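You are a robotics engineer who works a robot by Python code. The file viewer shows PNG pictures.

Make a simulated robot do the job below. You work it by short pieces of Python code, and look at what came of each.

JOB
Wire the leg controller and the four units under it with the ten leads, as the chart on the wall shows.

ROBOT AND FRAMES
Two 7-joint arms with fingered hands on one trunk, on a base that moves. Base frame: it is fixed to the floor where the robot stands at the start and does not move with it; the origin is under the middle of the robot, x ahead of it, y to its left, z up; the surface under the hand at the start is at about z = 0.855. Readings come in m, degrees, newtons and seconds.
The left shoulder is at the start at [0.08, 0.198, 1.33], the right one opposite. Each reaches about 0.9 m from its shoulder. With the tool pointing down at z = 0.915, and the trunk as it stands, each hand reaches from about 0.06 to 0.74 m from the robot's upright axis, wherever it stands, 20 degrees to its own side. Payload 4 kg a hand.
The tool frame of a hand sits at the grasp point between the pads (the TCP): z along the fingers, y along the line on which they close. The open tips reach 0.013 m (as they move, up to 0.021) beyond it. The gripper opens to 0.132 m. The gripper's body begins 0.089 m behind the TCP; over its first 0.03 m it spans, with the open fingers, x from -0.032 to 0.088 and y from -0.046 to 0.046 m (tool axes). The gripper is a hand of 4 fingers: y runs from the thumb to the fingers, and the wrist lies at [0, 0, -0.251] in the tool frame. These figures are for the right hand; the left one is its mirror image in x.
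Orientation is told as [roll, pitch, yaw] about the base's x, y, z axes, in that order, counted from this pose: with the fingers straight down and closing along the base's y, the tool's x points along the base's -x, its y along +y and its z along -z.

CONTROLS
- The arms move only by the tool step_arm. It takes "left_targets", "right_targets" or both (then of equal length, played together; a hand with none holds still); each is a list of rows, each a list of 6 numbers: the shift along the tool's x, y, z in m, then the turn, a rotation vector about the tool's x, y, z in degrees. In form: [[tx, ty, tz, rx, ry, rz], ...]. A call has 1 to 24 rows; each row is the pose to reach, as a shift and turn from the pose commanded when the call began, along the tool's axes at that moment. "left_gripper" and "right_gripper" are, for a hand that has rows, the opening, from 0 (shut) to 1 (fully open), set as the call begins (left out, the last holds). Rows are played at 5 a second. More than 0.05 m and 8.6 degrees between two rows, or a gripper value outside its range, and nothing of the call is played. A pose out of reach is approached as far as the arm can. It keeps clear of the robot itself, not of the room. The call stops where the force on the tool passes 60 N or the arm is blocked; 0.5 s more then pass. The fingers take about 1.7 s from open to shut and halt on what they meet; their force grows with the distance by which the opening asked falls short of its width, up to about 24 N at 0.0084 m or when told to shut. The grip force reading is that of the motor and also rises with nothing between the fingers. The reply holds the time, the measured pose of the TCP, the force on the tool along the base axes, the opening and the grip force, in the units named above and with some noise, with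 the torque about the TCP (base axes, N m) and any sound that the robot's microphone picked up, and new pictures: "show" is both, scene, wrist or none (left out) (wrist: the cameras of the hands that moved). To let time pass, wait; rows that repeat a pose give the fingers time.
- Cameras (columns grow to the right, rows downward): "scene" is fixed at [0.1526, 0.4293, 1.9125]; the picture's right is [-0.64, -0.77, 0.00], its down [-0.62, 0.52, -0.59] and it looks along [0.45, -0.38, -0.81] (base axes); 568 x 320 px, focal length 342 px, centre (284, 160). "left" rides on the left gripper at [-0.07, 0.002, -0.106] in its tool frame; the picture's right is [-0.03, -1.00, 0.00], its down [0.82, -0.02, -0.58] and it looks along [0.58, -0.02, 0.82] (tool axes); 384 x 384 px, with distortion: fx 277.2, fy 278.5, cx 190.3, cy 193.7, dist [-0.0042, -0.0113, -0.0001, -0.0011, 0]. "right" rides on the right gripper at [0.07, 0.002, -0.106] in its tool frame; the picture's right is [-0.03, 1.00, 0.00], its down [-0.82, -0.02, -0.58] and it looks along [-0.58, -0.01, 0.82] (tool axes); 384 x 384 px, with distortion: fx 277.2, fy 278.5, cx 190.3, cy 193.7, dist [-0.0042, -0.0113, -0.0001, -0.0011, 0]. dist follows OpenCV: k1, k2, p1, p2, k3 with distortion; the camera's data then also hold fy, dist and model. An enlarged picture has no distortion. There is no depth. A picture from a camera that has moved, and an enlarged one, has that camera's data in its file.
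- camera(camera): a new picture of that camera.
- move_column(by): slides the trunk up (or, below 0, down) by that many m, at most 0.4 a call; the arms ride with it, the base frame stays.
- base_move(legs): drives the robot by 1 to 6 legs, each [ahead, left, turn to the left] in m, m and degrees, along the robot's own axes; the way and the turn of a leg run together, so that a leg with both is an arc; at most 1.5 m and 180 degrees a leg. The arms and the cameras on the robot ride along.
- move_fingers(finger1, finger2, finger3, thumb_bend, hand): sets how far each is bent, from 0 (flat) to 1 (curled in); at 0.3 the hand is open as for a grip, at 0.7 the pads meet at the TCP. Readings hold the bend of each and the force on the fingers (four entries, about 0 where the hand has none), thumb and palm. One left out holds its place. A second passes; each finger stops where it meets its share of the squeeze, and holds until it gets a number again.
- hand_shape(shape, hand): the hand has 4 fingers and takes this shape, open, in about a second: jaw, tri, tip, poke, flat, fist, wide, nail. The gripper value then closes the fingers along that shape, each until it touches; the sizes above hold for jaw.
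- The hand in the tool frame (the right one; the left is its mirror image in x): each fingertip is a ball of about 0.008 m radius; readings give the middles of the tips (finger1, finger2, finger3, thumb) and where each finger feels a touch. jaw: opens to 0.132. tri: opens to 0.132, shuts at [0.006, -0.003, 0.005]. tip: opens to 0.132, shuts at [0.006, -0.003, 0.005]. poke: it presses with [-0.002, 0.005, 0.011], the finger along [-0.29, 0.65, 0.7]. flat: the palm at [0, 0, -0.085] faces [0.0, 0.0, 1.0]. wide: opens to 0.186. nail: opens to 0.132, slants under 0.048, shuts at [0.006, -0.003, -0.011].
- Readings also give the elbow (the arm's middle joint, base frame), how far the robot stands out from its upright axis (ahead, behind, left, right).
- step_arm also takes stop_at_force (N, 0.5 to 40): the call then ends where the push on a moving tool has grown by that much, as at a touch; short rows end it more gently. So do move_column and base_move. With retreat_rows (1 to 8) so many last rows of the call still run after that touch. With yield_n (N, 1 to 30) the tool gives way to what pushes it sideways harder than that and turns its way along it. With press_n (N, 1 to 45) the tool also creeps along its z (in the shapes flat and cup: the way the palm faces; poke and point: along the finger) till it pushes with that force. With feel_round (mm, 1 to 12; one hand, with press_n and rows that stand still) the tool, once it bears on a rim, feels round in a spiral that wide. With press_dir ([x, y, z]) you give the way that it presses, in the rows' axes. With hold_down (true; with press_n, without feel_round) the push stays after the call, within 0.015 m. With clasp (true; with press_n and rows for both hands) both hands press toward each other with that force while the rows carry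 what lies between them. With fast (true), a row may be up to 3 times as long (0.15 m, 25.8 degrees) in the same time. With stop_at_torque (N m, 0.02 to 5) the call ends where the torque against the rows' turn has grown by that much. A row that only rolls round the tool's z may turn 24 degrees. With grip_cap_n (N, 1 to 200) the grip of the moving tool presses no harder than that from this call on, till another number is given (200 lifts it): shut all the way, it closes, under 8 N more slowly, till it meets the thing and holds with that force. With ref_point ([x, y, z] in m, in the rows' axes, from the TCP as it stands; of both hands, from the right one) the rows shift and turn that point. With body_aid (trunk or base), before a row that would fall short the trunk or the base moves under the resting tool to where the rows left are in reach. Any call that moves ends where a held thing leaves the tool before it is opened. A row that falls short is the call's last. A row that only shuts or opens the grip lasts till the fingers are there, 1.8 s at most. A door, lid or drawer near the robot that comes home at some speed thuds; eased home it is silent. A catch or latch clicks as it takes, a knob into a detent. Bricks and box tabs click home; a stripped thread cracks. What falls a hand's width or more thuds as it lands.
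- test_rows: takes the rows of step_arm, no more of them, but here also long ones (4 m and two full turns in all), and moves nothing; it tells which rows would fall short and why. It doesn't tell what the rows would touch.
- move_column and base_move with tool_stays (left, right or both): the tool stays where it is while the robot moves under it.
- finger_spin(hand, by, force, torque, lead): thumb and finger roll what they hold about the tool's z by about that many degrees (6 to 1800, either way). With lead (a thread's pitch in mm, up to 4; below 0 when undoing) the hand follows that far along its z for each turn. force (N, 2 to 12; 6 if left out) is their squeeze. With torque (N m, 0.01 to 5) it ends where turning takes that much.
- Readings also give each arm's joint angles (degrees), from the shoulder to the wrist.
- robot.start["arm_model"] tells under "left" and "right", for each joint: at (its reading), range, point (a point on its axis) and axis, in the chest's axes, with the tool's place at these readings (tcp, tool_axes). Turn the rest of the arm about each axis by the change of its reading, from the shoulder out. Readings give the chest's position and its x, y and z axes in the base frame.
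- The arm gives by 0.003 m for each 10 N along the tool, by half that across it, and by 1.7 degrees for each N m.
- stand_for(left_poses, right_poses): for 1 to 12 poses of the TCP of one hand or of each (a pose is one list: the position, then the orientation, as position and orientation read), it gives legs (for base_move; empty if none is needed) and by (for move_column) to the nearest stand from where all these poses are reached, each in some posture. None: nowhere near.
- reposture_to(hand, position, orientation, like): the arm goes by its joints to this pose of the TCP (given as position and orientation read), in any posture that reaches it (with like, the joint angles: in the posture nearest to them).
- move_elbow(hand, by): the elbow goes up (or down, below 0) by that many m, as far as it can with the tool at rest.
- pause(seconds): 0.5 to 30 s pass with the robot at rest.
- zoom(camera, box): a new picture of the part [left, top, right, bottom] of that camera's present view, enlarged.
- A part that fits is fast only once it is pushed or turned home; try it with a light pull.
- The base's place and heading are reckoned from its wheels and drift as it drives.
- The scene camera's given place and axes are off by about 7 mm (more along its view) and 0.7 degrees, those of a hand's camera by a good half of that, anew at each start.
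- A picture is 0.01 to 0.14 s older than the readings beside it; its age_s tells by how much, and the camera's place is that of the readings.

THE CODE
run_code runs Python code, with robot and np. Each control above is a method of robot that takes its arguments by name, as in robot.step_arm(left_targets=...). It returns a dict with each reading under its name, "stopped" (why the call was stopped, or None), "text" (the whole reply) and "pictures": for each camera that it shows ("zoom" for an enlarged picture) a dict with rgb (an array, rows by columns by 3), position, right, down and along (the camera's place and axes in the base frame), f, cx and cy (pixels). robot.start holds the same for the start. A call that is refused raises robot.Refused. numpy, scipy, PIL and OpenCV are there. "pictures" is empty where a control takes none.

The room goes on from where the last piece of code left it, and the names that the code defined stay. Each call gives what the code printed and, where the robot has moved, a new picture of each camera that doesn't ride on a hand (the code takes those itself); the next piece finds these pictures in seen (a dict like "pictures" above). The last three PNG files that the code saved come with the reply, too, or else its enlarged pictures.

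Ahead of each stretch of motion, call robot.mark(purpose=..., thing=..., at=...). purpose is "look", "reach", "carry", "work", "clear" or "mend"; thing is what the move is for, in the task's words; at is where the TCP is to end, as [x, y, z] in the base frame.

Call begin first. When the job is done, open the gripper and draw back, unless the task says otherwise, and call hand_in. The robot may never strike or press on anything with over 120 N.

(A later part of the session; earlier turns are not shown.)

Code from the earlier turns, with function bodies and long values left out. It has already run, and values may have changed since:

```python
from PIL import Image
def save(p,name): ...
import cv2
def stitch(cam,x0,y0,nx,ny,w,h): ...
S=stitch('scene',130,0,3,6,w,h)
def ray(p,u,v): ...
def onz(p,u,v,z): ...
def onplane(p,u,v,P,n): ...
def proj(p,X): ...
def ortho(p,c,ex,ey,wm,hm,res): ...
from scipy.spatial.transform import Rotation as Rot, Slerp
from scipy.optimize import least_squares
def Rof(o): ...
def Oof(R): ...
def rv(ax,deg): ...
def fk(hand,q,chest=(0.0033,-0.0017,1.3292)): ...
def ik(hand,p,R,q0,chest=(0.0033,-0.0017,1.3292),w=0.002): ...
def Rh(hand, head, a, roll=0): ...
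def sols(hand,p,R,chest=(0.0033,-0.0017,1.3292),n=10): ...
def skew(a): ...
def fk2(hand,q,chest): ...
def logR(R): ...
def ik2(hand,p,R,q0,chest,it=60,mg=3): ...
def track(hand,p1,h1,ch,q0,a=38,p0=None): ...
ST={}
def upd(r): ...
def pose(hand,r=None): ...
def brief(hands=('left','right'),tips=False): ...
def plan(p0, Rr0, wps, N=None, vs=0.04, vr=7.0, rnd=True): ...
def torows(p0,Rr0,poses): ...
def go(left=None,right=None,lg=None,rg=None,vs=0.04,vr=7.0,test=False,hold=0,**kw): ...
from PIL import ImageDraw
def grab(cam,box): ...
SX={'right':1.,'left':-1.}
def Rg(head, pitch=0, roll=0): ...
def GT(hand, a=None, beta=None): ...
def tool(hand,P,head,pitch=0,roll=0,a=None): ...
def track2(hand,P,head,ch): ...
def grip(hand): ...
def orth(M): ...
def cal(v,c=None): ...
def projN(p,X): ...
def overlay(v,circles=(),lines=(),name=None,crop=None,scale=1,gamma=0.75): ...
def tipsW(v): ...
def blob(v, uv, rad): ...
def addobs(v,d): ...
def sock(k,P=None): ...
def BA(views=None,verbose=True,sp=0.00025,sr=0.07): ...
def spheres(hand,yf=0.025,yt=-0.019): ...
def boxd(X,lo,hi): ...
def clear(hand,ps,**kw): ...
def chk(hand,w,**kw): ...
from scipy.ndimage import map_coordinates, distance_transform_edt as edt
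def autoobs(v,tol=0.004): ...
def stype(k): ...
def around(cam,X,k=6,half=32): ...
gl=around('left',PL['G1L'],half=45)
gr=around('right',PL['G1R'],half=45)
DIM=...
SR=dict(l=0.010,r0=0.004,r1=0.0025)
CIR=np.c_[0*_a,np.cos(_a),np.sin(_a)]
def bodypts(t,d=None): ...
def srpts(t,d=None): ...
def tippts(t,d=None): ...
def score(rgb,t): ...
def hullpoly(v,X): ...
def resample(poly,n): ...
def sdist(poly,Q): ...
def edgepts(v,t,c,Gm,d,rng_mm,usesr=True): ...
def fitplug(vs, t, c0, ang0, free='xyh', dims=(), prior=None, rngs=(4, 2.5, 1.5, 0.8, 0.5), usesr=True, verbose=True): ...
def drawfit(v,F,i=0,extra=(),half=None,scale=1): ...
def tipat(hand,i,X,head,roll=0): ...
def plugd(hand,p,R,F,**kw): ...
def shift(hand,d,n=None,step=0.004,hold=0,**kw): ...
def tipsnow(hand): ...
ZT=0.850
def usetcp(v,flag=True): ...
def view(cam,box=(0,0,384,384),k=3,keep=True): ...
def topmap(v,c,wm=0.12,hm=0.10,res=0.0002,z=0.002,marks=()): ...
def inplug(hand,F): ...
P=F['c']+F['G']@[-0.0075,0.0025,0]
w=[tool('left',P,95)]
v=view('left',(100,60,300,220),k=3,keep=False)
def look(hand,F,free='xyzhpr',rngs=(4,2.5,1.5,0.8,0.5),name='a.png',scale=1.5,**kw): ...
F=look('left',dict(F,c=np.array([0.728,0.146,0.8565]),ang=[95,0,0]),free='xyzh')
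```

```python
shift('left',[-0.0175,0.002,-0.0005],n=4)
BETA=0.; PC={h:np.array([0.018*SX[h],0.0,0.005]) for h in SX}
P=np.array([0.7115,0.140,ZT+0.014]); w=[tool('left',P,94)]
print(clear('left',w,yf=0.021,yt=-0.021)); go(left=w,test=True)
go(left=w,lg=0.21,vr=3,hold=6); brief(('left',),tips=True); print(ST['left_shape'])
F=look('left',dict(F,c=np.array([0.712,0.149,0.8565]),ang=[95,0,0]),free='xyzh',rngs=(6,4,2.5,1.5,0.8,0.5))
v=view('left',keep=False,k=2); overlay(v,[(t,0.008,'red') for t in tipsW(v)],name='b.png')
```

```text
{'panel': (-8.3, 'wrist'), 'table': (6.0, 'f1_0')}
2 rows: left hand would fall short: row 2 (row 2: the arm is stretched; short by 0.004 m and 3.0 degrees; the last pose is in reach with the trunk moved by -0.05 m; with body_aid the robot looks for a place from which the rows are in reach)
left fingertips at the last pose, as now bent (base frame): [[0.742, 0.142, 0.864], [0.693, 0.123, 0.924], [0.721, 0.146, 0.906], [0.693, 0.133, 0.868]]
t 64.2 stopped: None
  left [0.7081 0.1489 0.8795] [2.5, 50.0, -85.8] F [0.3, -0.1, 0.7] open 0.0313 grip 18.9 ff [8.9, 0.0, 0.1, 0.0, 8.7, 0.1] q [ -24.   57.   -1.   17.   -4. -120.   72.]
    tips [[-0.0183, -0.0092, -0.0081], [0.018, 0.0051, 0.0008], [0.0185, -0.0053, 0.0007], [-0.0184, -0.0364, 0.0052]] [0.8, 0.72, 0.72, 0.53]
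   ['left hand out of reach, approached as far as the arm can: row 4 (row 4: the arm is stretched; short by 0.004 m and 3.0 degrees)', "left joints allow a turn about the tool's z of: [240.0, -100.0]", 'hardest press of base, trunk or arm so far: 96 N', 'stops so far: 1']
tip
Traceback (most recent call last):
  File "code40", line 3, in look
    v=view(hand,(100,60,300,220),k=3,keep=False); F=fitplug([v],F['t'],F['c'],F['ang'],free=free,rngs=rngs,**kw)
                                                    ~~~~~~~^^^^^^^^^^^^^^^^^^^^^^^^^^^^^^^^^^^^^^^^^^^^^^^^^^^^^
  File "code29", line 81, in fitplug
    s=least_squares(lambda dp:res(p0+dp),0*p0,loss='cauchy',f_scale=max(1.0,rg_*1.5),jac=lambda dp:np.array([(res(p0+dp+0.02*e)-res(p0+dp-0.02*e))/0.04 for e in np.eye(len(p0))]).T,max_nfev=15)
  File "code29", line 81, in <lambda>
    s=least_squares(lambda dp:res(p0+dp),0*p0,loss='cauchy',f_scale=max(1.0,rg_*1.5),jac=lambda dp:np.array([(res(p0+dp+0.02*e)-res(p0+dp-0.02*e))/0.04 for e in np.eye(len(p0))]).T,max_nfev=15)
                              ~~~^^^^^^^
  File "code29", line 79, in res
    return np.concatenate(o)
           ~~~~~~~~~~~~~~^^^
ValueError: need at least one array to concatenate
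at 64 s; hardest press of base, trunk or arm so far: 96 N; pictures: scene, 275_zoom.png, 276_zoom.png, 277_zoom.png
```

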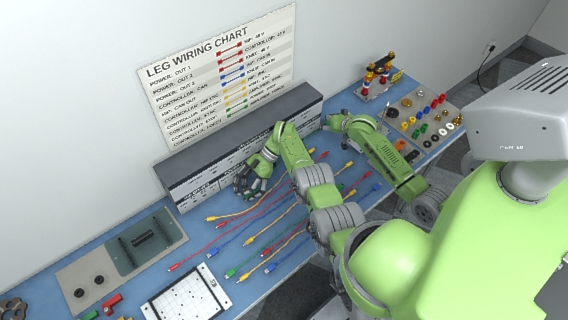

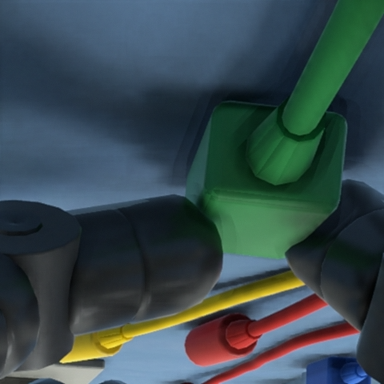

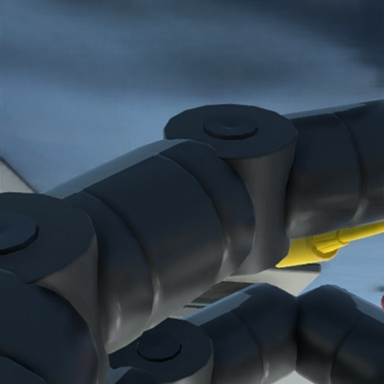

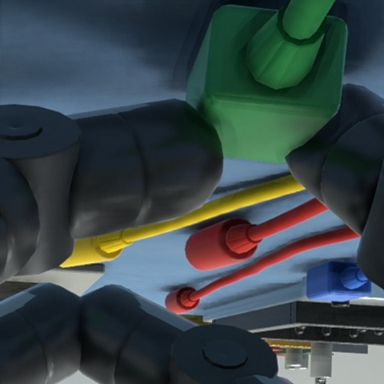

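```python
print(ST['text'])
v=view('left',keep=False,k=2); overlay(v,[(t,0.008,'red') for t in tipsW(v)],name='a.png')
def sview(box,k=6):
    w=568/k;h=320/k; nx=int(np.ceil((box[2]-box[0])/w)); ny=int(np.ceil((box[3]-box[1])/h))
    q=stitch('scene',box[0],box[1],nx,ny,w,h); q.update(cam='scene',C0=S['C0'],M0=S['M0'],f=342.3*k,cx=(284-box[0])*k,cy=(160-box[1])*k); return cal(q)
s=sview([180,110,360,260],k=5); Image.fromarray(s['rgb']).save('b.png')
```

```text
clock: 64.2
left_position: [0.7081, 0.1489, 0.8795]
left_orientation: [2.5, 50.0, -85.8]
left_contact_force: [0.3, -0.1, 0.7]
left_ft_torque: [-0.02, -0.01, -0.03]
left_opening: 0.0313
left_finger_force: 18.9
left_shape: tip
left_bend: [0.8, 0.72, 0.72, 0.53]
left_finger forces: [8.9, 0.0, 0.1, 0.0, 8.7, 0.1]
left_fingertips: [[-0.0183, -0.0092, -0.0081], [0.018, 0.0051, 0.0008], [0.0185, -0.0053, 0.0007], [-0.0184, -0.0364, 0.0052]]
left_touch: [[-0.0192, -0.014, -0.0007], -, -, [-0.0192, -0.0296, 0.0048]]
left_joint angles: [-24.4, 57.4, -1.3, 16.8, -3.6, -119.7, 72.4]
left_elbow: [0.4488, 0.0706, 1.1657]
left hand out of reach, approached as far as the arm can: row 4 (row 4: the arm is stretched; short by 0.004 m and 3.0 degrees)
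right_position: [0.7218, -0.2853, 0.9386]
right_orientation: [11.7, -50.2, -34.6]
right_contact_force: [0.8, -0.1, 0.7]
right_ft_torque: [-0.02, 0.0, 0.03]
right_opening: 0.0258
right_finger_force: 0.1
right_shape: fingers
right_bend: [0.6, 1.0, 0.84, 0.61]
right_finger forces: [0.0, 0.0, 0.0, 0.1, 0.1, 0.0]
right_fingertips: [[0.0182, 0.0253, 0.0049], [-0.0177, -0.018, -0.0447], [-0.0181, 0.0103, -0.0185], [0.0186, -0.0157, -0.0022]]
right_joint angles: [3.2, -26.0, 61.3, 69.6, 2.4, -65.3, -43.4]
right_elbow: [0.2305, -0.2001, 1.0535]
left joints allow a turn about the tool's z of: [240.0, -100.0]
trunk travel left (down, up): [-0.733, 0.107]
robot x, y, heading: [0.0979, 0.0002, 0.0]
stands out: [0.669, 0.275, 0.287, 0.329]
chest position: [0.1006, -0.0008, 1.3224]
chest axes: [[1.0, 0.0001, -0.0021], [-0.0001, 1.0, 0.0006], [0.0021, -0.0006, 1.0]]
hardest press of base, trunk or arm so far: 96 N
stops so far: 1
at 64 s; hardest press of base, trunk or arm so far: 96 N; pictures: a.png, b.png
```

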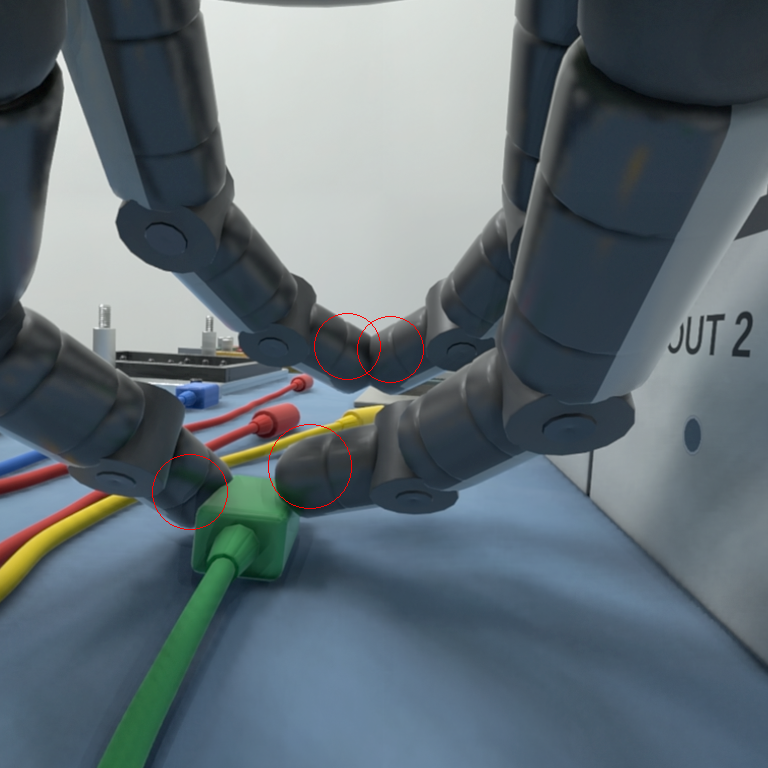

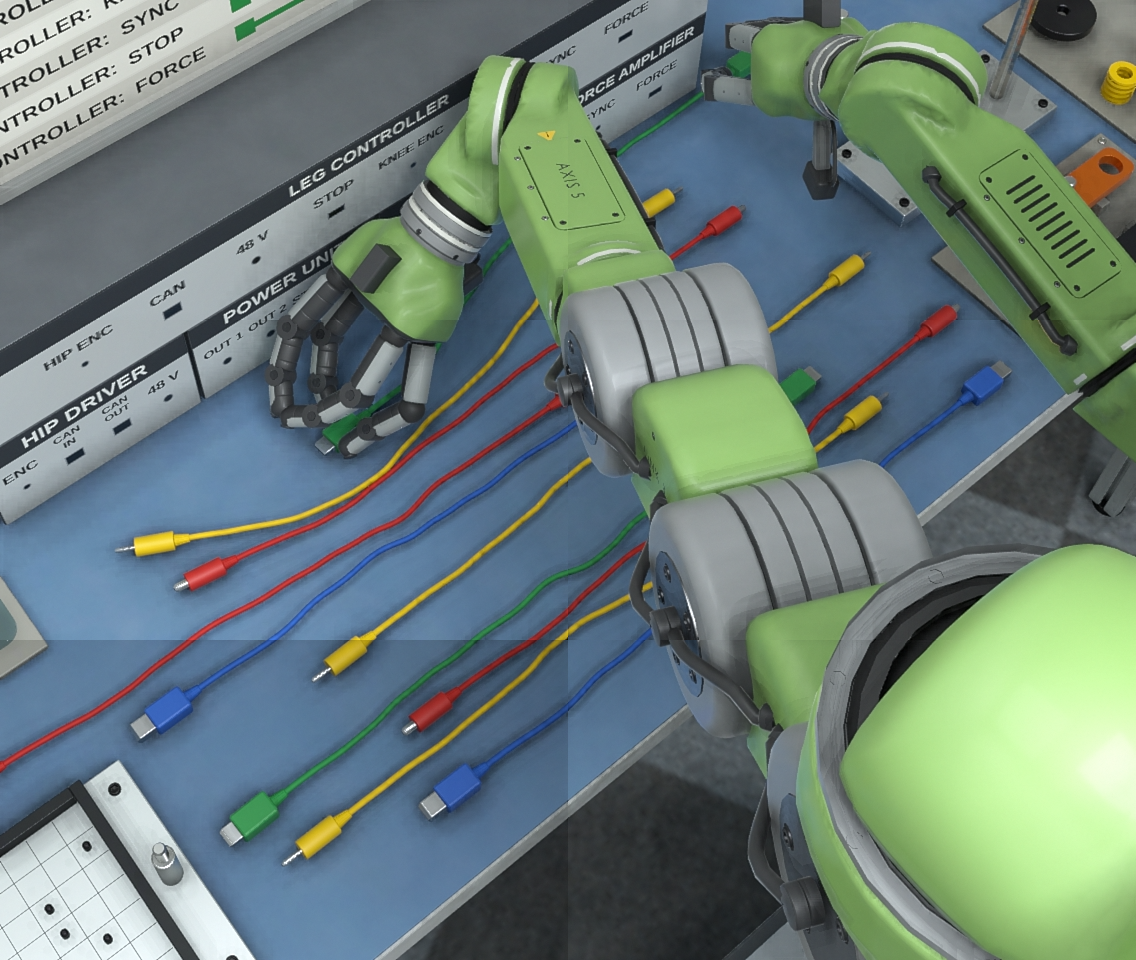

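```python
F=fitplug([v],'G',[0.690,0.147,0.8565],[92,0,0],free='xyzh',rngs=(6,4,2.5,1.5,0.8,0.5))
P=F['c']+F['G']@[-0.008,0,0]; P[2]=ZT+0.016
w=[tool('left',P,F['ang'][0])]; go(left=w,test=True)
robot.mark(purpose='reach',thing='left plug of the first green lead',at=w[-1][0].tolist())
shift('left',[0,0,0.002],n=1,hold=2,left_gripper=0.36); brief(('left',),tips=True)
go(left=w,vs=0.006,hold=2); brief(('left',),tips=True)
F=look('left',F,free='xyzh',rngs=(6,4,2.5,1.5,0.8,0.5))
```

```text
G c [0.6848 0.1396 0.8546] head/pitch/roll [101.9   0.    0. ] {} med px 0.40 [85]
2 rows: left hand would fall short: row 1, 2 (row 1: the arm is stretched; short by 0.006 m and 3.0 degrees; the last pose is in reach with the trunk moved by -0.05 m; with body_aid the robot looks for a place from which the rows are in reach)
left fingertips at the last pose, as now bent (base frame): [[0.678, 0.124, 0.872], [0.686, 0.156, 0.893], [0.676, 0.154, 0.893], [0.651, 0.124, 0.866]]
t 65.7 stopped: None
  left [0.7089 0.1483 0.8799] [2.6, 49.9, -85.8] F [0.7, 0.3, 0.5] open 0.0592 grip 0.0 ff [0.0, 0.0, 0.0, 0.1, 0.0, 0.0] q [ -24.   57.   -1.   17.   -4. -120.   72.]
    tips [[-0.0181, 0.0277, 0.0058], [0.0183, 0.0296, 0.006], [0.0179, -0.0285, 0.0052], [-0.018, -0.0455, 0.0049]] [0.58, 0.57, 0.57, 0.47]
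   ["left joints allow a turn about the tool's z of: [240.0, -100.0]", 'hardest press of base, trunk or arm so far: 96 N', 'stops so far: 1']
t 67.3 stopped: None
  left [0.6982 0.1456 0.8842] [1.8, 49.8, -82.8] F [0.7, 0.6, 0.2] open 0.0468 grip 0.2 ff [0.0, 0.0, 0.0, 0.0, 0.0, 0.0] q [ -24.   58.   -0.   15.    0. -124.   77.]
    tips [[-0.0183, 0.0325, 0.0049], [0.0182, 0.032, 0.006], [0.0182, -0.0321, 0.0046], [-0.0178, -0.0317, 0.0049]] [0.56, 0.56, 0.56, 0.56]
   ['left hand out of reach, approached as far as the arm can: row 3 (row 3: the arm is stretched; short by 0.005 m and 2.0 degrees)', "left joints allow a turn about the tool's z of: [240.0, -90.0]", 'hardest press of base, trunk or arm so far: 96 N', 'stops so far: 1']
G c [0.6875 0.1383 0.8573] head/pitch/roll [99.4  0.   0. ] {} med px 0.38 [118]
tips in plug [[-4.6, -44.0, 10.4], [-0.3, 20.1, 9.5]] grip [0.6993 0.1379 0.8672] [95.8 -0.2 -1.2]
at 67 s; hardest press of base, trunk or arm so far: 96 N; pictures: scene, a.png
```

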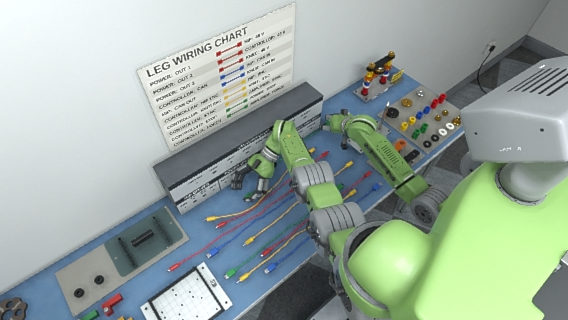

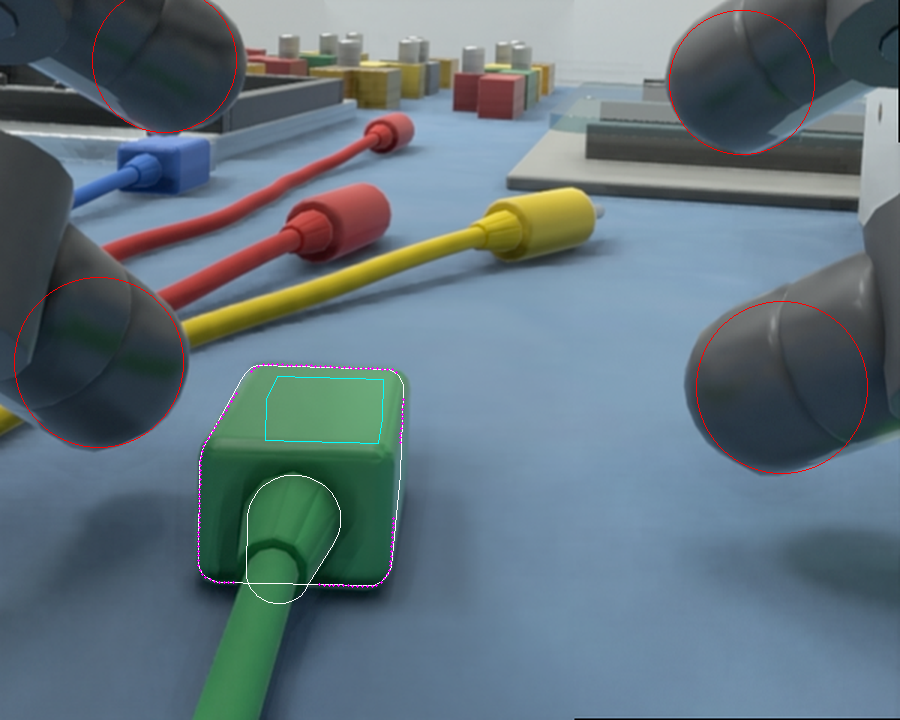

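```python
upd(robot.move_column(by=-0.06,tool_stays='both')); brief(); print(ST['chest position'])
v=view('left',(100,60,300,220),k=3,keep=False)
for hd in(88,94,100):
    F=fitplug([v],'G',[0.6875,0.139,0.8565],[hd,0,0],free='xyzhpr',rngs=(4,2.5,2.5,1.5,1.5,0.8,0.5))
print(inplug('left',F))
Image.fromarray(drawfit(v,F,0,extra=[(t,0.008,'red') for t in tipsW(v)],scale=3,half=330)).save('a.png')
Image.fromarray((np.clip(v['scG'],0,1.5)*170).astype(np.uint8)[::-1,::-1]).save('b.png')
```

```text
t 69.6 stopped: None
  left [0.6971 0.1463 0.8828] [1.8, 49.8, -82.8] F [-0.9, 0.7, -0.1] open 0.0468 grip 0.1 ff [0.0, 0.0, 0.0, 0.0, 0.0, 0.0] q [ -24.   52.    5.   22.    4. -131.   77.]
  right [ 0.7235 -0.2844  0.9379] [11.8, -50.1, -34.7] F [-0.2, -0.8, 0.0] open 0.0258 grip 0.0 ff [0.1, 0.1, 0.0, 0.0, 0.0, 0.0] q [  3. -24.  58.  74.   4. -70. -43.]
   ['right hand out of reach, approached as far as the arm can: row 1', 'hardest press of base, trunk or arm so far: 96 N', 'stops so far: 1']
[0.1025, -0.0016, 1.3073]
G c [0.6865 0.1391 0.8547] head/pitch/roll [99.6  0.8  0.9] {} med px 0.17 [127]
G c [0.6865 0.1391 0.8547] head/pitch/roll [99.6  0.8  0.9] {} med px 0.17 [127]
G c [0.6865 0.1391 0.8547] head/pitch/roll [99.6  0.8  0.9] {} med px 0.17 [127]
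[[ -4.8 -43.7  12.4]
 [ -0.2  20.3  10.4]]
at 70 s; hardest press of base, trunk or arm so far: 96 N; pictures: scene, a.png, b.png
```

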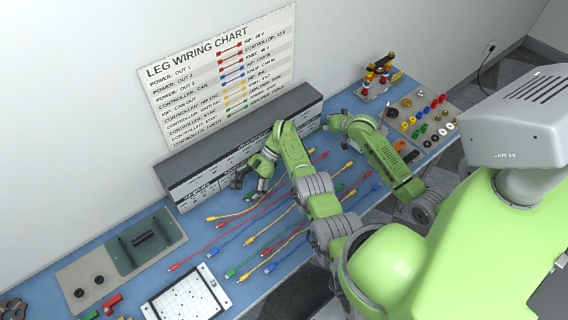

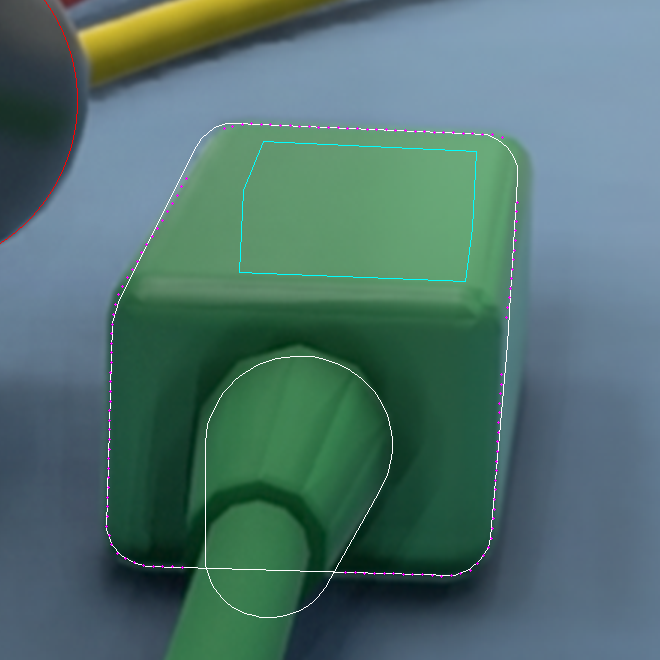

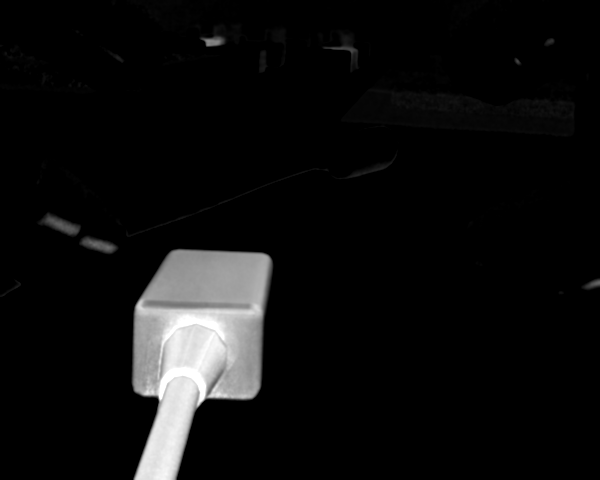

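```python
def contours(v,t,c,Gm,d):
    L=d['L']; pb=hullpoly(v,c+bodypts(t,d)@Gm.T); ps=hullpoly(v,c+srpts(t,d)@Gm.T)
    pr=hullpoly(v,c+(CIR*SR['r1']+[-L/2-SR['l'],0,0])@Gm.T)
    return [pb,ps,pr]
def edgepts2(v,t,c,Gm,d,rng_mm):
    if 'lg' not in v:
        v['lg']=cv2.GaussianBlur(np.log(v['rgb'].astype(np.float32)+12),(0,0),0.9)
    key='sc'+t
    if key not in v: v[key]=cv2.GaussianBlur(score(v['rgb'],t),(0,0),0.8)
    px=v['f']/((c-v['position'])@v['along'])/1000; w=max(2.5,rng_mm*px); ts=np.arange(-w,w+0.01,0.5)
    pb,ps,pr=contours(v,t,c,Gm,d); out=[]; H_,W_=v['rgb'].shape[:2]
    behind=(v['position']-c)@Gm[:,0]<-0.03
    e0=proj(v,c+Gm@[-d['L']/2-SR['l'],0,0]); e1=proj(v,c+Gm@[-d['L']/2-SR['l']-0.012,0,-0.001])
    def segd(Q): 
        u=e1-e0; s=np.clip((Q-e0)@u/(u@u),0,3); return np.linalg.norm(Q-e0-s[:,None]*u,axis=1),(Q-e0)@u/np.linalg.norm(u)
    for j,(poly,nn) in enumerate(((pb,200),(ps,90),(pr,40))):
        Q,N=resample(poly,nn); dc,al=segd(Q)
        if j==0: keep=(sdist(ps,Q)>0.5*px)&(dc>3.0*px)
        if j==1: keep=(sdist(pr,Q)>0.3*px)&((sdist(pb,Q)>0.5*px)|behind)
        if j==2: keep=(al<0.3*px)&behind
        E=[]
        for q,nv in zip(Q[keep],N[keep]):
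            tt_=ts if j<2 else ts[ts>-max(1.5,0.3*px)]
            P=q+tt_[:,None]*nv-0.5
            if P.min()<6 or P[:,0].max()>W_-7 or P[:,1].max()>H_-7: continue
            s=np.array([map_coordinates(v['lg'][...,ch],P[:,::-1].T,order=1) for ch in range(3)]); gr=np.gradient(s,axis=1)
            if j==2: g=np.clip(gr.mean(0),0,None)
            elif j==1 and sdist(pb,q[None])[0]<0: g=np.clip(-gr.mean(0),0,None)
            else: g=np.linalg.norm(gr-0.6*gr.mean(0),axis=0)
            gw=g*np.exp(-0.5*(tt_/(w*0.9))**2); i=gw.argmax()
            while 0<i<len(g)-1 and max(g[i-1],g[i+1])>g[i]: i+=1 if g[i+1]>g[i-1] else -1
            if i==0 or i==len(g)-1 or g[i]<0.005: continue
            tt=tt_[i]+0.5*0.5*(g[i-1]-g[i+1])/(g[i-1]-2*g[i]+g[i+1]-1e-12); e=q+tt*nv
            a=(e-nv*max(2,0.5*px)).astype(int); b=(e+nv*max(2,0.5*px)).astype(int)
            try: si,so=v[key][a[1],a[0]],v[key][b[1],b[0]]
            except IndexError: continue
            if si<0.04 or (j==0 and si<so+0.08): continue
            E.append(e)
        out.append(np.array(E).reshape(-1,2))
    return out
def refine(vs,F,free='xyzhpr',dims=(),srd=(),rngs=(1.2,0.8,0.5,0.35),prior=None,verbose=True):
    t=F['t']; idx=['xyzhpr'.index(k) for k in free if not(k=='r' and t in'RY')]; x=np.r_[F['c']*1000,F['ang']].astype(float); d=dict(DIM[t])
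    def unp(p):
        y=x.copy(); y[idx]=p[:len(idx)]; dd=dict(d)
        for k,val in zip(dims,p[len(idx):]): dd[k]=val/1000
        for k,val in zip(srd,p[len(idx)+len(dims):]): SR[k]=val/1000
        if t in'RY': dd['H']=dd['W']
        return y,dd
    for rg_ in rngs:
        E=[edgepts2(v,t,x[:3]/1000,Rg(*x[3:]),d,rg_) for v in vs]
        def res(p):
            y,dd=unp(p); o=[]
            for v,Es in zip(vs,E):
                for poly,e,wt in zip(contours(v,t,y[:3]/1000,Rg(*y[3:]),dd),Es,(1,0.6,1)):
                    if len(e): o.append(wt*sdist(poly,e))
            if prior: o.append(np.atleast_1d(prior(y,dd)))
            return np.concatenate(o)
        p0=np.r_[x[idx],[d[k]*1000 for k in dims],[SR[k]*1000 for k in srd]]
        s=least_squares(lambda dp:res(p0+dp),0*p0,loss='cauchy',f_scale=max(0.7,rg_*vs[0].get('k',3)*0.5),jac=lambda dp:np.array([(res(p0+dp+0.02*e)-res(p0+dp-0.02*e))/0.04 for e in np.eye(len(p0))]).T,max_nfev=15)
        x,d=unp(p0+s.x)
    F=dict(t=t,c=x[:3]/1000,ang=x[3:],G=Rg(*x[3:]),d=d,E=E,rms=float(np.median(np.abs(s.fun))),n=[[len(a) for a in e] for e in E])
    if verbose: print(t,'c',F['c'],'hpr',F['ang'].round(1),{k:round(float(d[k])*1000,2) for k in dims},{k:round(float(SR[k])*1000,2) for k in srd},'med px %.2f'%F['rms'],F['n'])
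    return F
cal(usetcp(gl));cal(usetcp(gr))
for vv,FF in((gl,FG1L),(gr,FG1R)):
    F1=fitplug([vv],'G',FF['c'],FF['ang'],free='xyzhpr'); F1=refine([vv],F1,dims=('W','H','r'),srd=('l','r0','r1'))
v6=around('left',F['c']+[0,-0.005,0],half=32)
F2=refine([v6],F,dims=('W','H','r'),srd=('l','r0','r1'))
F2=refine([v6],F)
Image.fromarray(drawfit(v6,F2,0,scale=2)).save('a.png')
```

```text
G c [0.75   0.1417 0.8568] head/pitch/roll [92.1 -0.5 -0.3] {} med px 0.21 [153]
G c [0.7482 0.1405 0.8579] hpr [93.8  1.   0.4] {'W': 18.04, 'H': 13.84, 'r': 3.26} {'l': 9.46, 'r0': 4.16, 'r1': 2.72} med px 0.29 [[167, 62, 23]]
G c [ 0.7675 -0.3325  0.8559] head/pitch/roll [-87.3  -0.3  -0.4] {} med px 0.17 [157]
G c [ 0.7667 -0.332   0.8563] hpr [-89.8   1.2  -1.3] {'W': 17.63, 'H': 13.08, 'r': 2.75} {'l': 8.84, 'r0': 4.14, 'r1': 2.83} med px 0.20 [[175, 66, 14]]
G c [0.6876 0.1352 0.8562] hpr [98.5 -0.9  0.4] {'W': 16.22, 'H': 12.99, 'r': 2.01} {'l': 10.56, 'r0': 3.98, 'r1': 2.76} med px 0.64 [[161, 57, 14]]
G c [0.6875 0.1365 0.8558] hpr [97.8 -0.4  0.2] {} {} med px 0.51 [[152, 59, 19]]
at 70 s; hardest press of base, trunk or arm so far: 96 N; pictures: a.png
```

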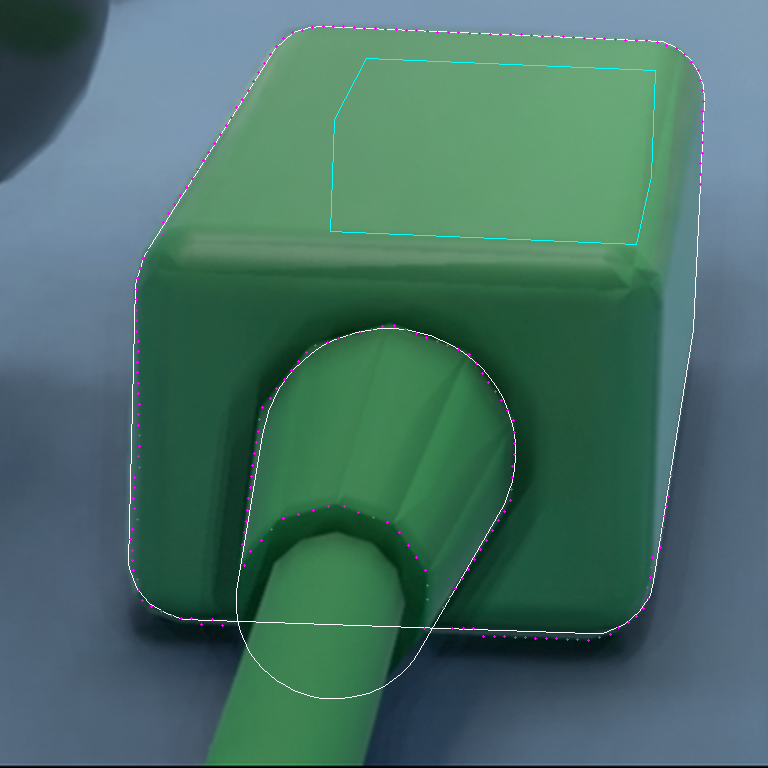

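```python
SR.update(l=0.010,r0=0.004,r1=0.0027); F=F2
v=view('left',(60,20,384,240),k=3,keep=False)
P=F['c']+F['G']@[-0.008,0,0]
mk=[(P+F['G']@[0,s*0.020,0],0.008,'red') for s in(-1,1)]
s=sview([215,170,280,215],k=6)
Image.fromarray(np.hstack([topmap(v,[0.68,0.13],marks=mk),topmap(s,[0.68,0.13],marks=mk)])).save('a.png')
```

```text
at 70 s; hardest press of base, trunk or arm so far: 96 N; pictures: a.png
```

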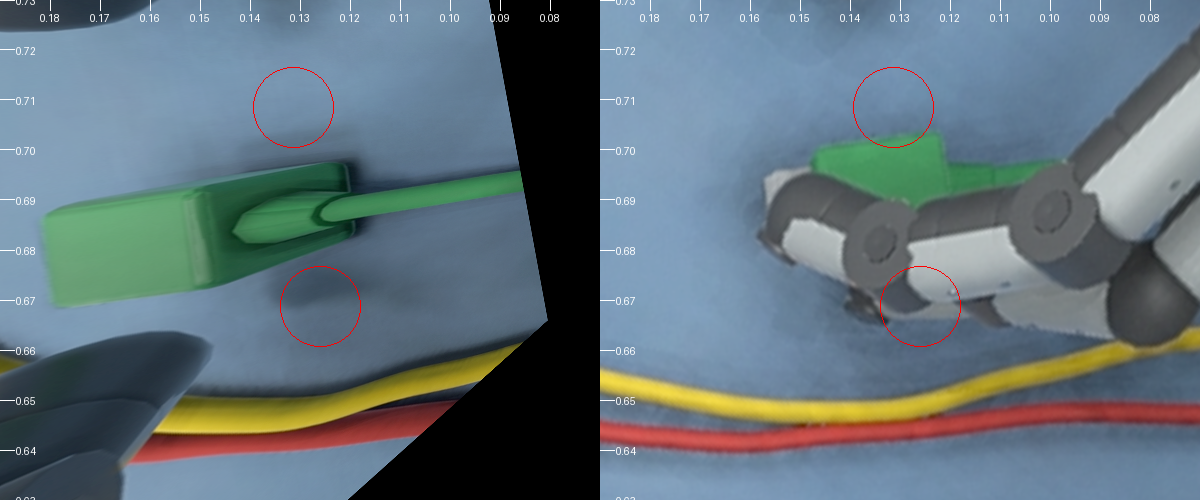

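```python
def fit(hand,F,free='xyzhpr',name='a.png',coarse=True,half=None,draw=True):
    v=around(hand,F['c']+Rg(*F['ang'])@[-0.006,0,0],k=4,half=48)
    if coarse: F=fitplug([v],F['t'],F['c'],F['ang'],free=''.join(k for k in free if k in 'xyzh'),rngs=(5,3,2,1.2),verbose=False)
    F=refine([v],F,free=free,rngs=(1.5,1.0,0.7,0.5,0.35)); F['v']=v
    P,hd,pt,rl=grip(hand); Gh=Rg(hd,pt,rl)
    F['rel']=(Gh.T@(F['c']-P),Gh.T@F['G'])
    print('  pinch in plug mm',((P-F['c'])@F['G']*1000).round(1),'plug-in-hand hpr',(Rot.from_matrix(F['rel'][1]).as_euler('ZYX',degrees=True)*[1,-1,1]).round(1),'tips',inplug(hand,F).tolist())
    if draw: Image.fromarray(drawfit(v,F,0,extra=[(t,0.008,'red') for t in tipsW(v)[[0,3]]],scale=2)).save(name)
    return F
P=F['c']+F['G']@[-0.008,0,0]+[0,0,0.0035]
w=[tool('left',P+[0,0,0.006],98),tool('left',P,98)]
go(left=w,test=True)
go(left=w,lg=0.22,vs=0.006,hold=3); brief(('left',),tips=True)
F=fit('left',F)
```

```text
1 rows: every row is in reach
left fingertips at the last pose, as now bent (base frame): [[0.72, 0.133, 0.861], [0.716, 0.156, 0.888], [0.654, 0.147, 0.888], [0.657, 0.124, 0.861]]
t 71.1 stopped: None
  left [0.6883 0.1362 0.8768] [-0.1, 50.1, -82.6] F [-0.2, 0.1, 0.5] open 0.0288 grip 0.1 ff [0.0, 0.0, 0.0, 0.0, 0.0, 0.0] q [ -25.   62.   -6.   17.    4. -128.   80.]
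    tips [[-0.0182, 0.0221, 0.0054], [0.0181, 0.0218, 0.0053], [0.018, -0.0224, 0.0054], [-0.0177, -0.0221, 0.005]] [0.62, 0.62, 0.62, 0.61]
   ["left joints allow a turn about the tool's z of: [250.0, -90.0]", 'hardest press of base, trunk or arm so far: 96 N', 'stops so far: 1']
G c [0.6878 0.1375 0.8558] hpr [97.4  0.  -0. ] {} {} med px 0.26 [[182, 56, 21]]
  pinch in plug mm [-9.  -0.4  4. ] plug-in-hand hpr [-0.1 -0.1 -0.1] tips [[-8.8, -22.5, 3.6], [-8.9, 21.7, 4.3]]
at 71 s; hardest press of base, trunk or arm so far: 96 N; pictures: scene, a.png
```

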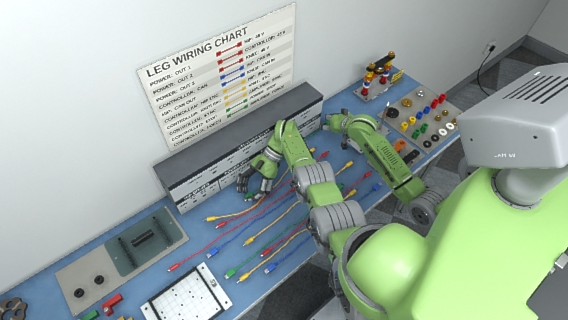

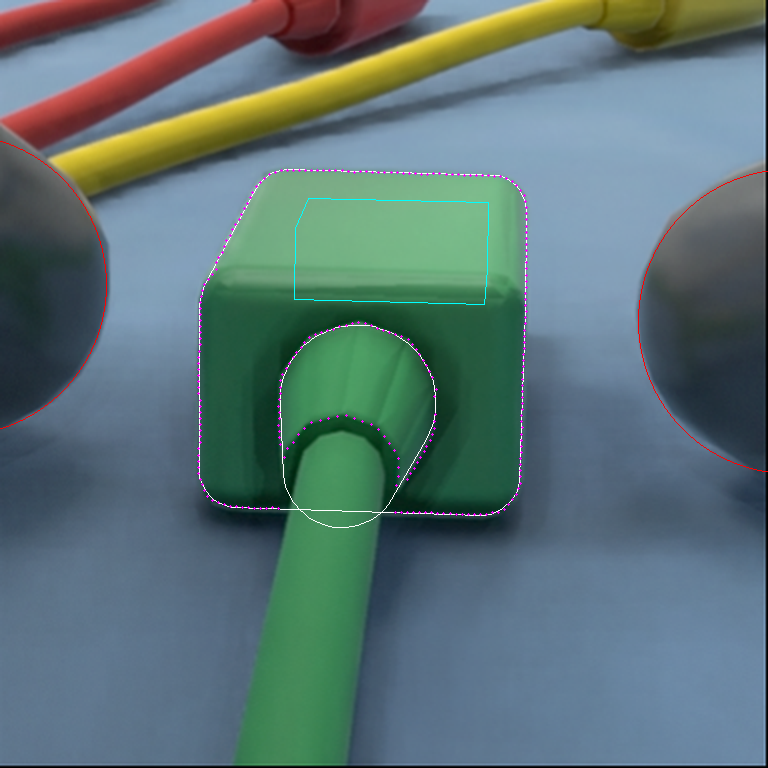

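```python
shift('left',F['G']@[0.001,0,0]+[0,0,-0.001],n=1)
def close(hand,val=0.0,**kw):
    return upd(robot.step_arm(**{hand+'_targets':[[0,0,0,0,0,0]],hand+'_gripper':val},**kw))
close('left'); brief(('left',),tips=True); print(ST.get('left_touch'))
F=fit('left',F)
```

```text
t 73.0 stopped: None
  left [0.6892 0.1367 0.8783] [-0.1, 50.0, -82.5] F [-0.1, -1.2, 2.5] open 0.0086 grip 0.1 ff [2.8, 0.0, 0.0, 0.0, 0.3, 0.0] q [ -25.   63.   -6.   15.    4. -126.   80.]
    tips [[-0.0184, 0.0169, 0.0057], [0.0174, 0.0087, 0.0051], [0.0184, -0.0072, 0.0052], [-0.0173, -0.0148, 0.0063]] [0.65, 0.69, 0.7, 0.66]
   ["left joints allow a turn about the tool's z of: [250.0, -90.0]", 'hardest press of base, trunk or arm so far: 96 N', 'stops so far: 1']
[[-0.0221, 0.0148, 0.0139], None, None, [-0.018, -0.0081, 0.0059]]
G c [0.6894 0.1382 0.8575] hpr [100.3  -0.2  -0.1] {} {} med px 0.24 [[182, 58, 21]]
  pinch in plug mm [-9.2  0.9  3.8] plug-in-hand hpr [ 2.7 -0.2 -0.2] tips [[-9.7, -16.0, 3.0], [-7.1, 15.6, 3.6]]
at 73 s; hardest press of base, trunk or arm so far: 96 N; pictures: scene, a.png
```

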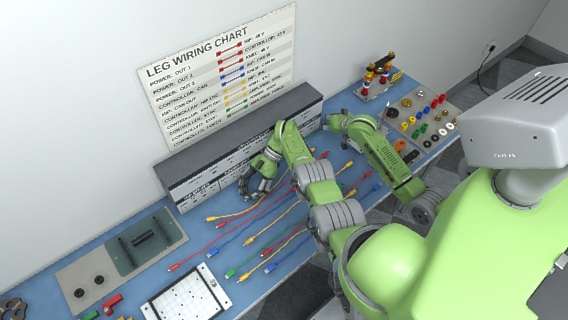

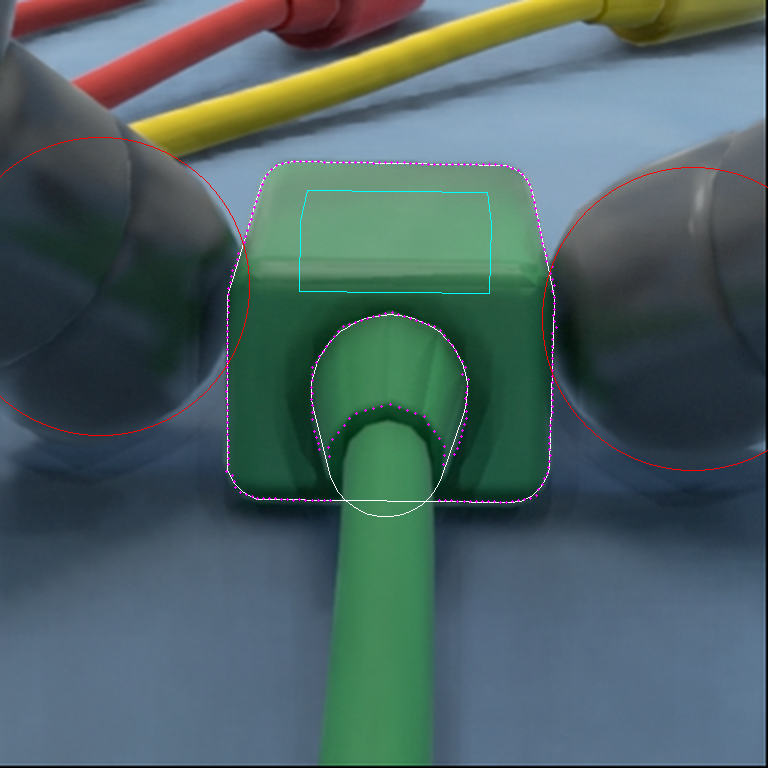

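```python
shift('left',[0,0,0.0008],n=1,hold=4); brief(('left',),tips=True); print(ST.get('left_touch'))
F=fit('left',F)
```

```text
t 74.8 stopped: None
  left [0.6862 0.137  0.8783] [-0.3, 50.2, -82.5] F [0.2, 0.3, -0.4] open 0.0069 grip 10.5 ff [9.7, 0.0, 0.0, 0.0, 9.7, 0.0] q [ -25.   65.   -6.   11.    3. -124.   80.]
    tips [[-0.0179, 0.0141, 0.0045], [0.0174, 0.0067, 0.0054], [0.0181, -0.0045, 0.0054], [-0.0193, -0.0127, 0.0051]] [0.66, 0.71, 0.72, 0.66]
   ["left joints allow a turn about the tool's z of: [250.0, -90.0]", 'hardest press of base, trunk or arm so far: 96 N', 'stops so far: 1']
[[-0.0192, 0.0094, 0.0051], None, None, [-0.0178, -0.0085, 0.0044]]
G c [0.6865 0.138  0.8579] hpr [98.3 -0.2 -0.4] {} {} med px 0.27 [[153, 58, 22]]
  pinch in plug mm [-8.6  0.6  3.3] plug-in-hand hpr [ 0.6 -0.4 -0.6] tips [[-9.1, -13.5, 3.6], [-9.2, 13.3, 2.4]]
at 75 s; hardest press of base, trunk or arm so far: 96 N; pictures: scene, a.png
```

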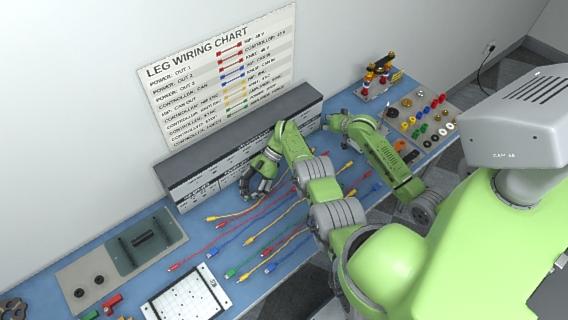

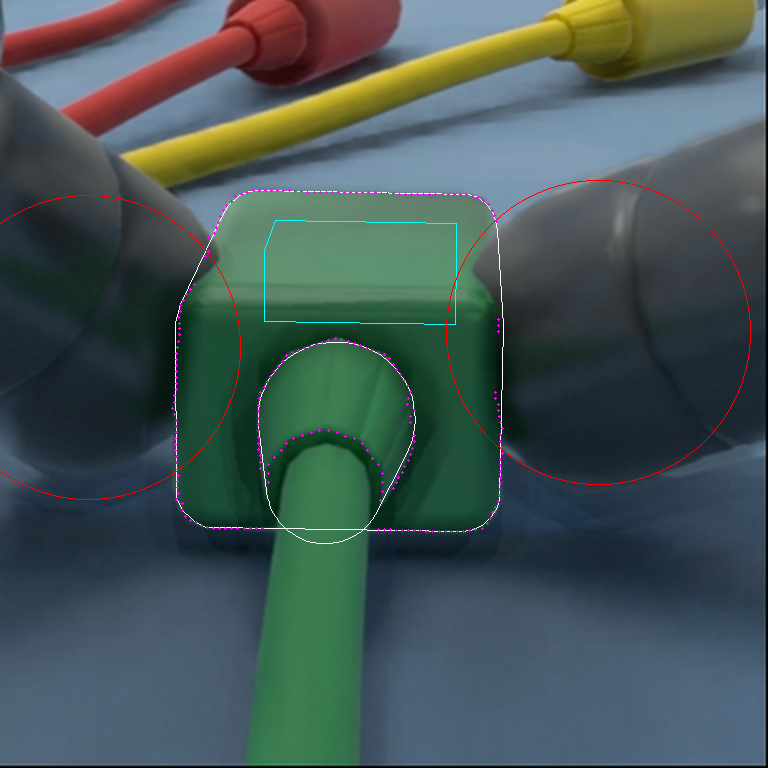

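```python
FL=F
FR=fit('right',FG1R,free='xyzh')
def tipat12(i,X,head):
    R=Rg(head)@GT('right',beta=12); return np.array(X)-R@np.array(ST['right_fingertips'][i]),R
c=FR['c']; zt=c[2]+0.0065+0.0075
wa=tipat12(0,[c[0]+0.005,c[1]+0.003,zt],-40)
wb=[tipat12(0,[c[0]-0.02,c[1]+0.003,zt],-50),tipat12(0,[c[0]-0.052,c[1]+0.003,zt],-72)]
print(clear('right',[wa],yf=0.0253,yt=-0.0157),clear('right',plan(*wa,wb,vs=0.004,vr=2),yf=0.0253,yt=-0.0157))
print(clear('right',[tool('right',[0.711,c[1]+0.008,c[2]+0.003],-88)],yf=0.022,yt=-0.022))
print(pose('left')[0]+pose('left')[1]@[0,0,-0.25], wb[1][0]+wb[1][1]@[0,0,-0.25], tool('right',[0.711,c[1]+0.008,c[2]+0.003],-88)[1]@[0,0,-0.25]+[0.711,c[1],0.87])
go(right=[wa]+wb,test=True)
```

```text
G c [ 0.7693 -0.3292  0.8541] hpr [-88.6   0.1   0. ] {} {} med px 0.23 [[177, 50, 22]]
  pinch in plug mm [-51.1 -50.4  66.9] plug-in-hand hpr [-62.8   6.5  -4.1] tips [[-73.6, -39.2, 70.2], [-39.5, -63.0, 68.9]]
{'panel': (7.4, 'f1_1'), 'table': (8.5, 'th_0'), 'post': (3.5, 'wrist'), 'plate': (-5.0, 'cam')} {'panel': (9.3, 'f1_1'), 'table': (8.5, 'th_0'), 'post': (6.5, 'wrist'), 'plate': (-15.7, 'th_1')}
{'panel': (5.1, 'f1_1'), 'table': (-0.9, 'f1_0'), 'plate': (0.2, 'th_1')}
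[ 0.7126 -0.0533  1.0383] [ 0.5892 -0.1835  1.0389] [ 0.7043 -0.1378  1.0307]
8 rows: every row is in reach
right fingertips at the last pose, as now bent (base frame): [[0.716, -0.326, 0.87], [0.663, -0.336, 0.923], [0.7, -0.34, 0.91], [0.677, -0.34, 0.869]]
at 75 s; hardest press of base, trunk or arm so far: 96 N; pictures: scene, a.png
```

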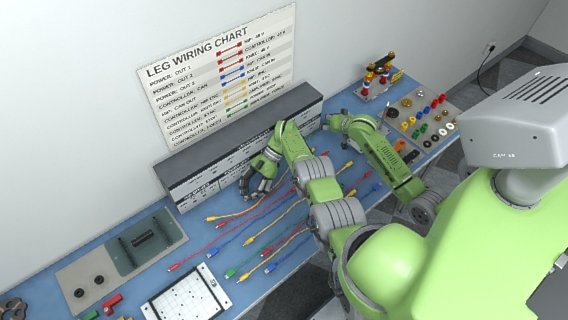

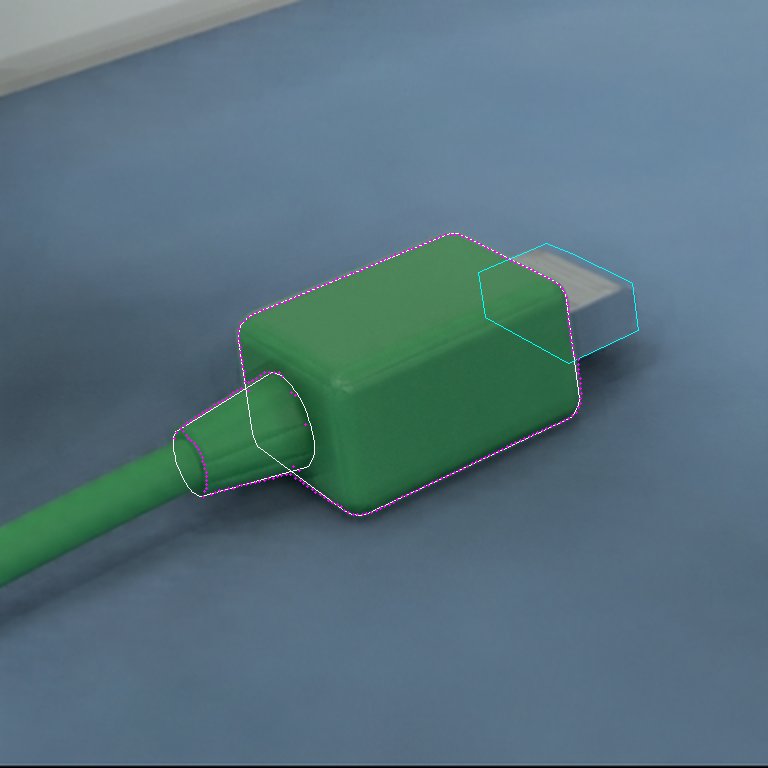

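```python
s=sview([340,100,400,160],k=6); Image.fromarray(S['rgb'][560:1000,1200:1704]).resize((1008,880),Image.LANCZOS).save('a.png')
im=Image.open('a.png'); d=ImageDraw.Draw(im)
b1=onz(S,1374,860,0.865); b2=onz(S,1497,770,0.865); pc=onz(S,1229+150,229+700,ZT); print(b1,b2,pc)
for b in(b1,b2):
    for z in np.arange(0.865,1.02,0.02): u,v_=(proj(S,[b[0],b[1],z])-[1200,560])*2; d.ellipse([u-3,v_-3,u+3,v_+3],outline='red'); d.text((u+14,v_-5),'%.3f'%z,fill='yellow')
for z in(0.85,0.86,0.87): u,v_=(proj(S,[pc[0],pc[1],z])-[1200,560])*2; d.ellipse([u-3,v_-3,u+3,v_+3],outline='red')
im.save('a.png')
```

```text
[ 0.6081 -0.3385  0.865 ] [ 0.6101 -0.4608  0.865 ] [ 0.5729 -0.3102  0.85  ]
at 75 s; hardest press of base, trunk or arm so far: 96 N; pictures: a.png
```

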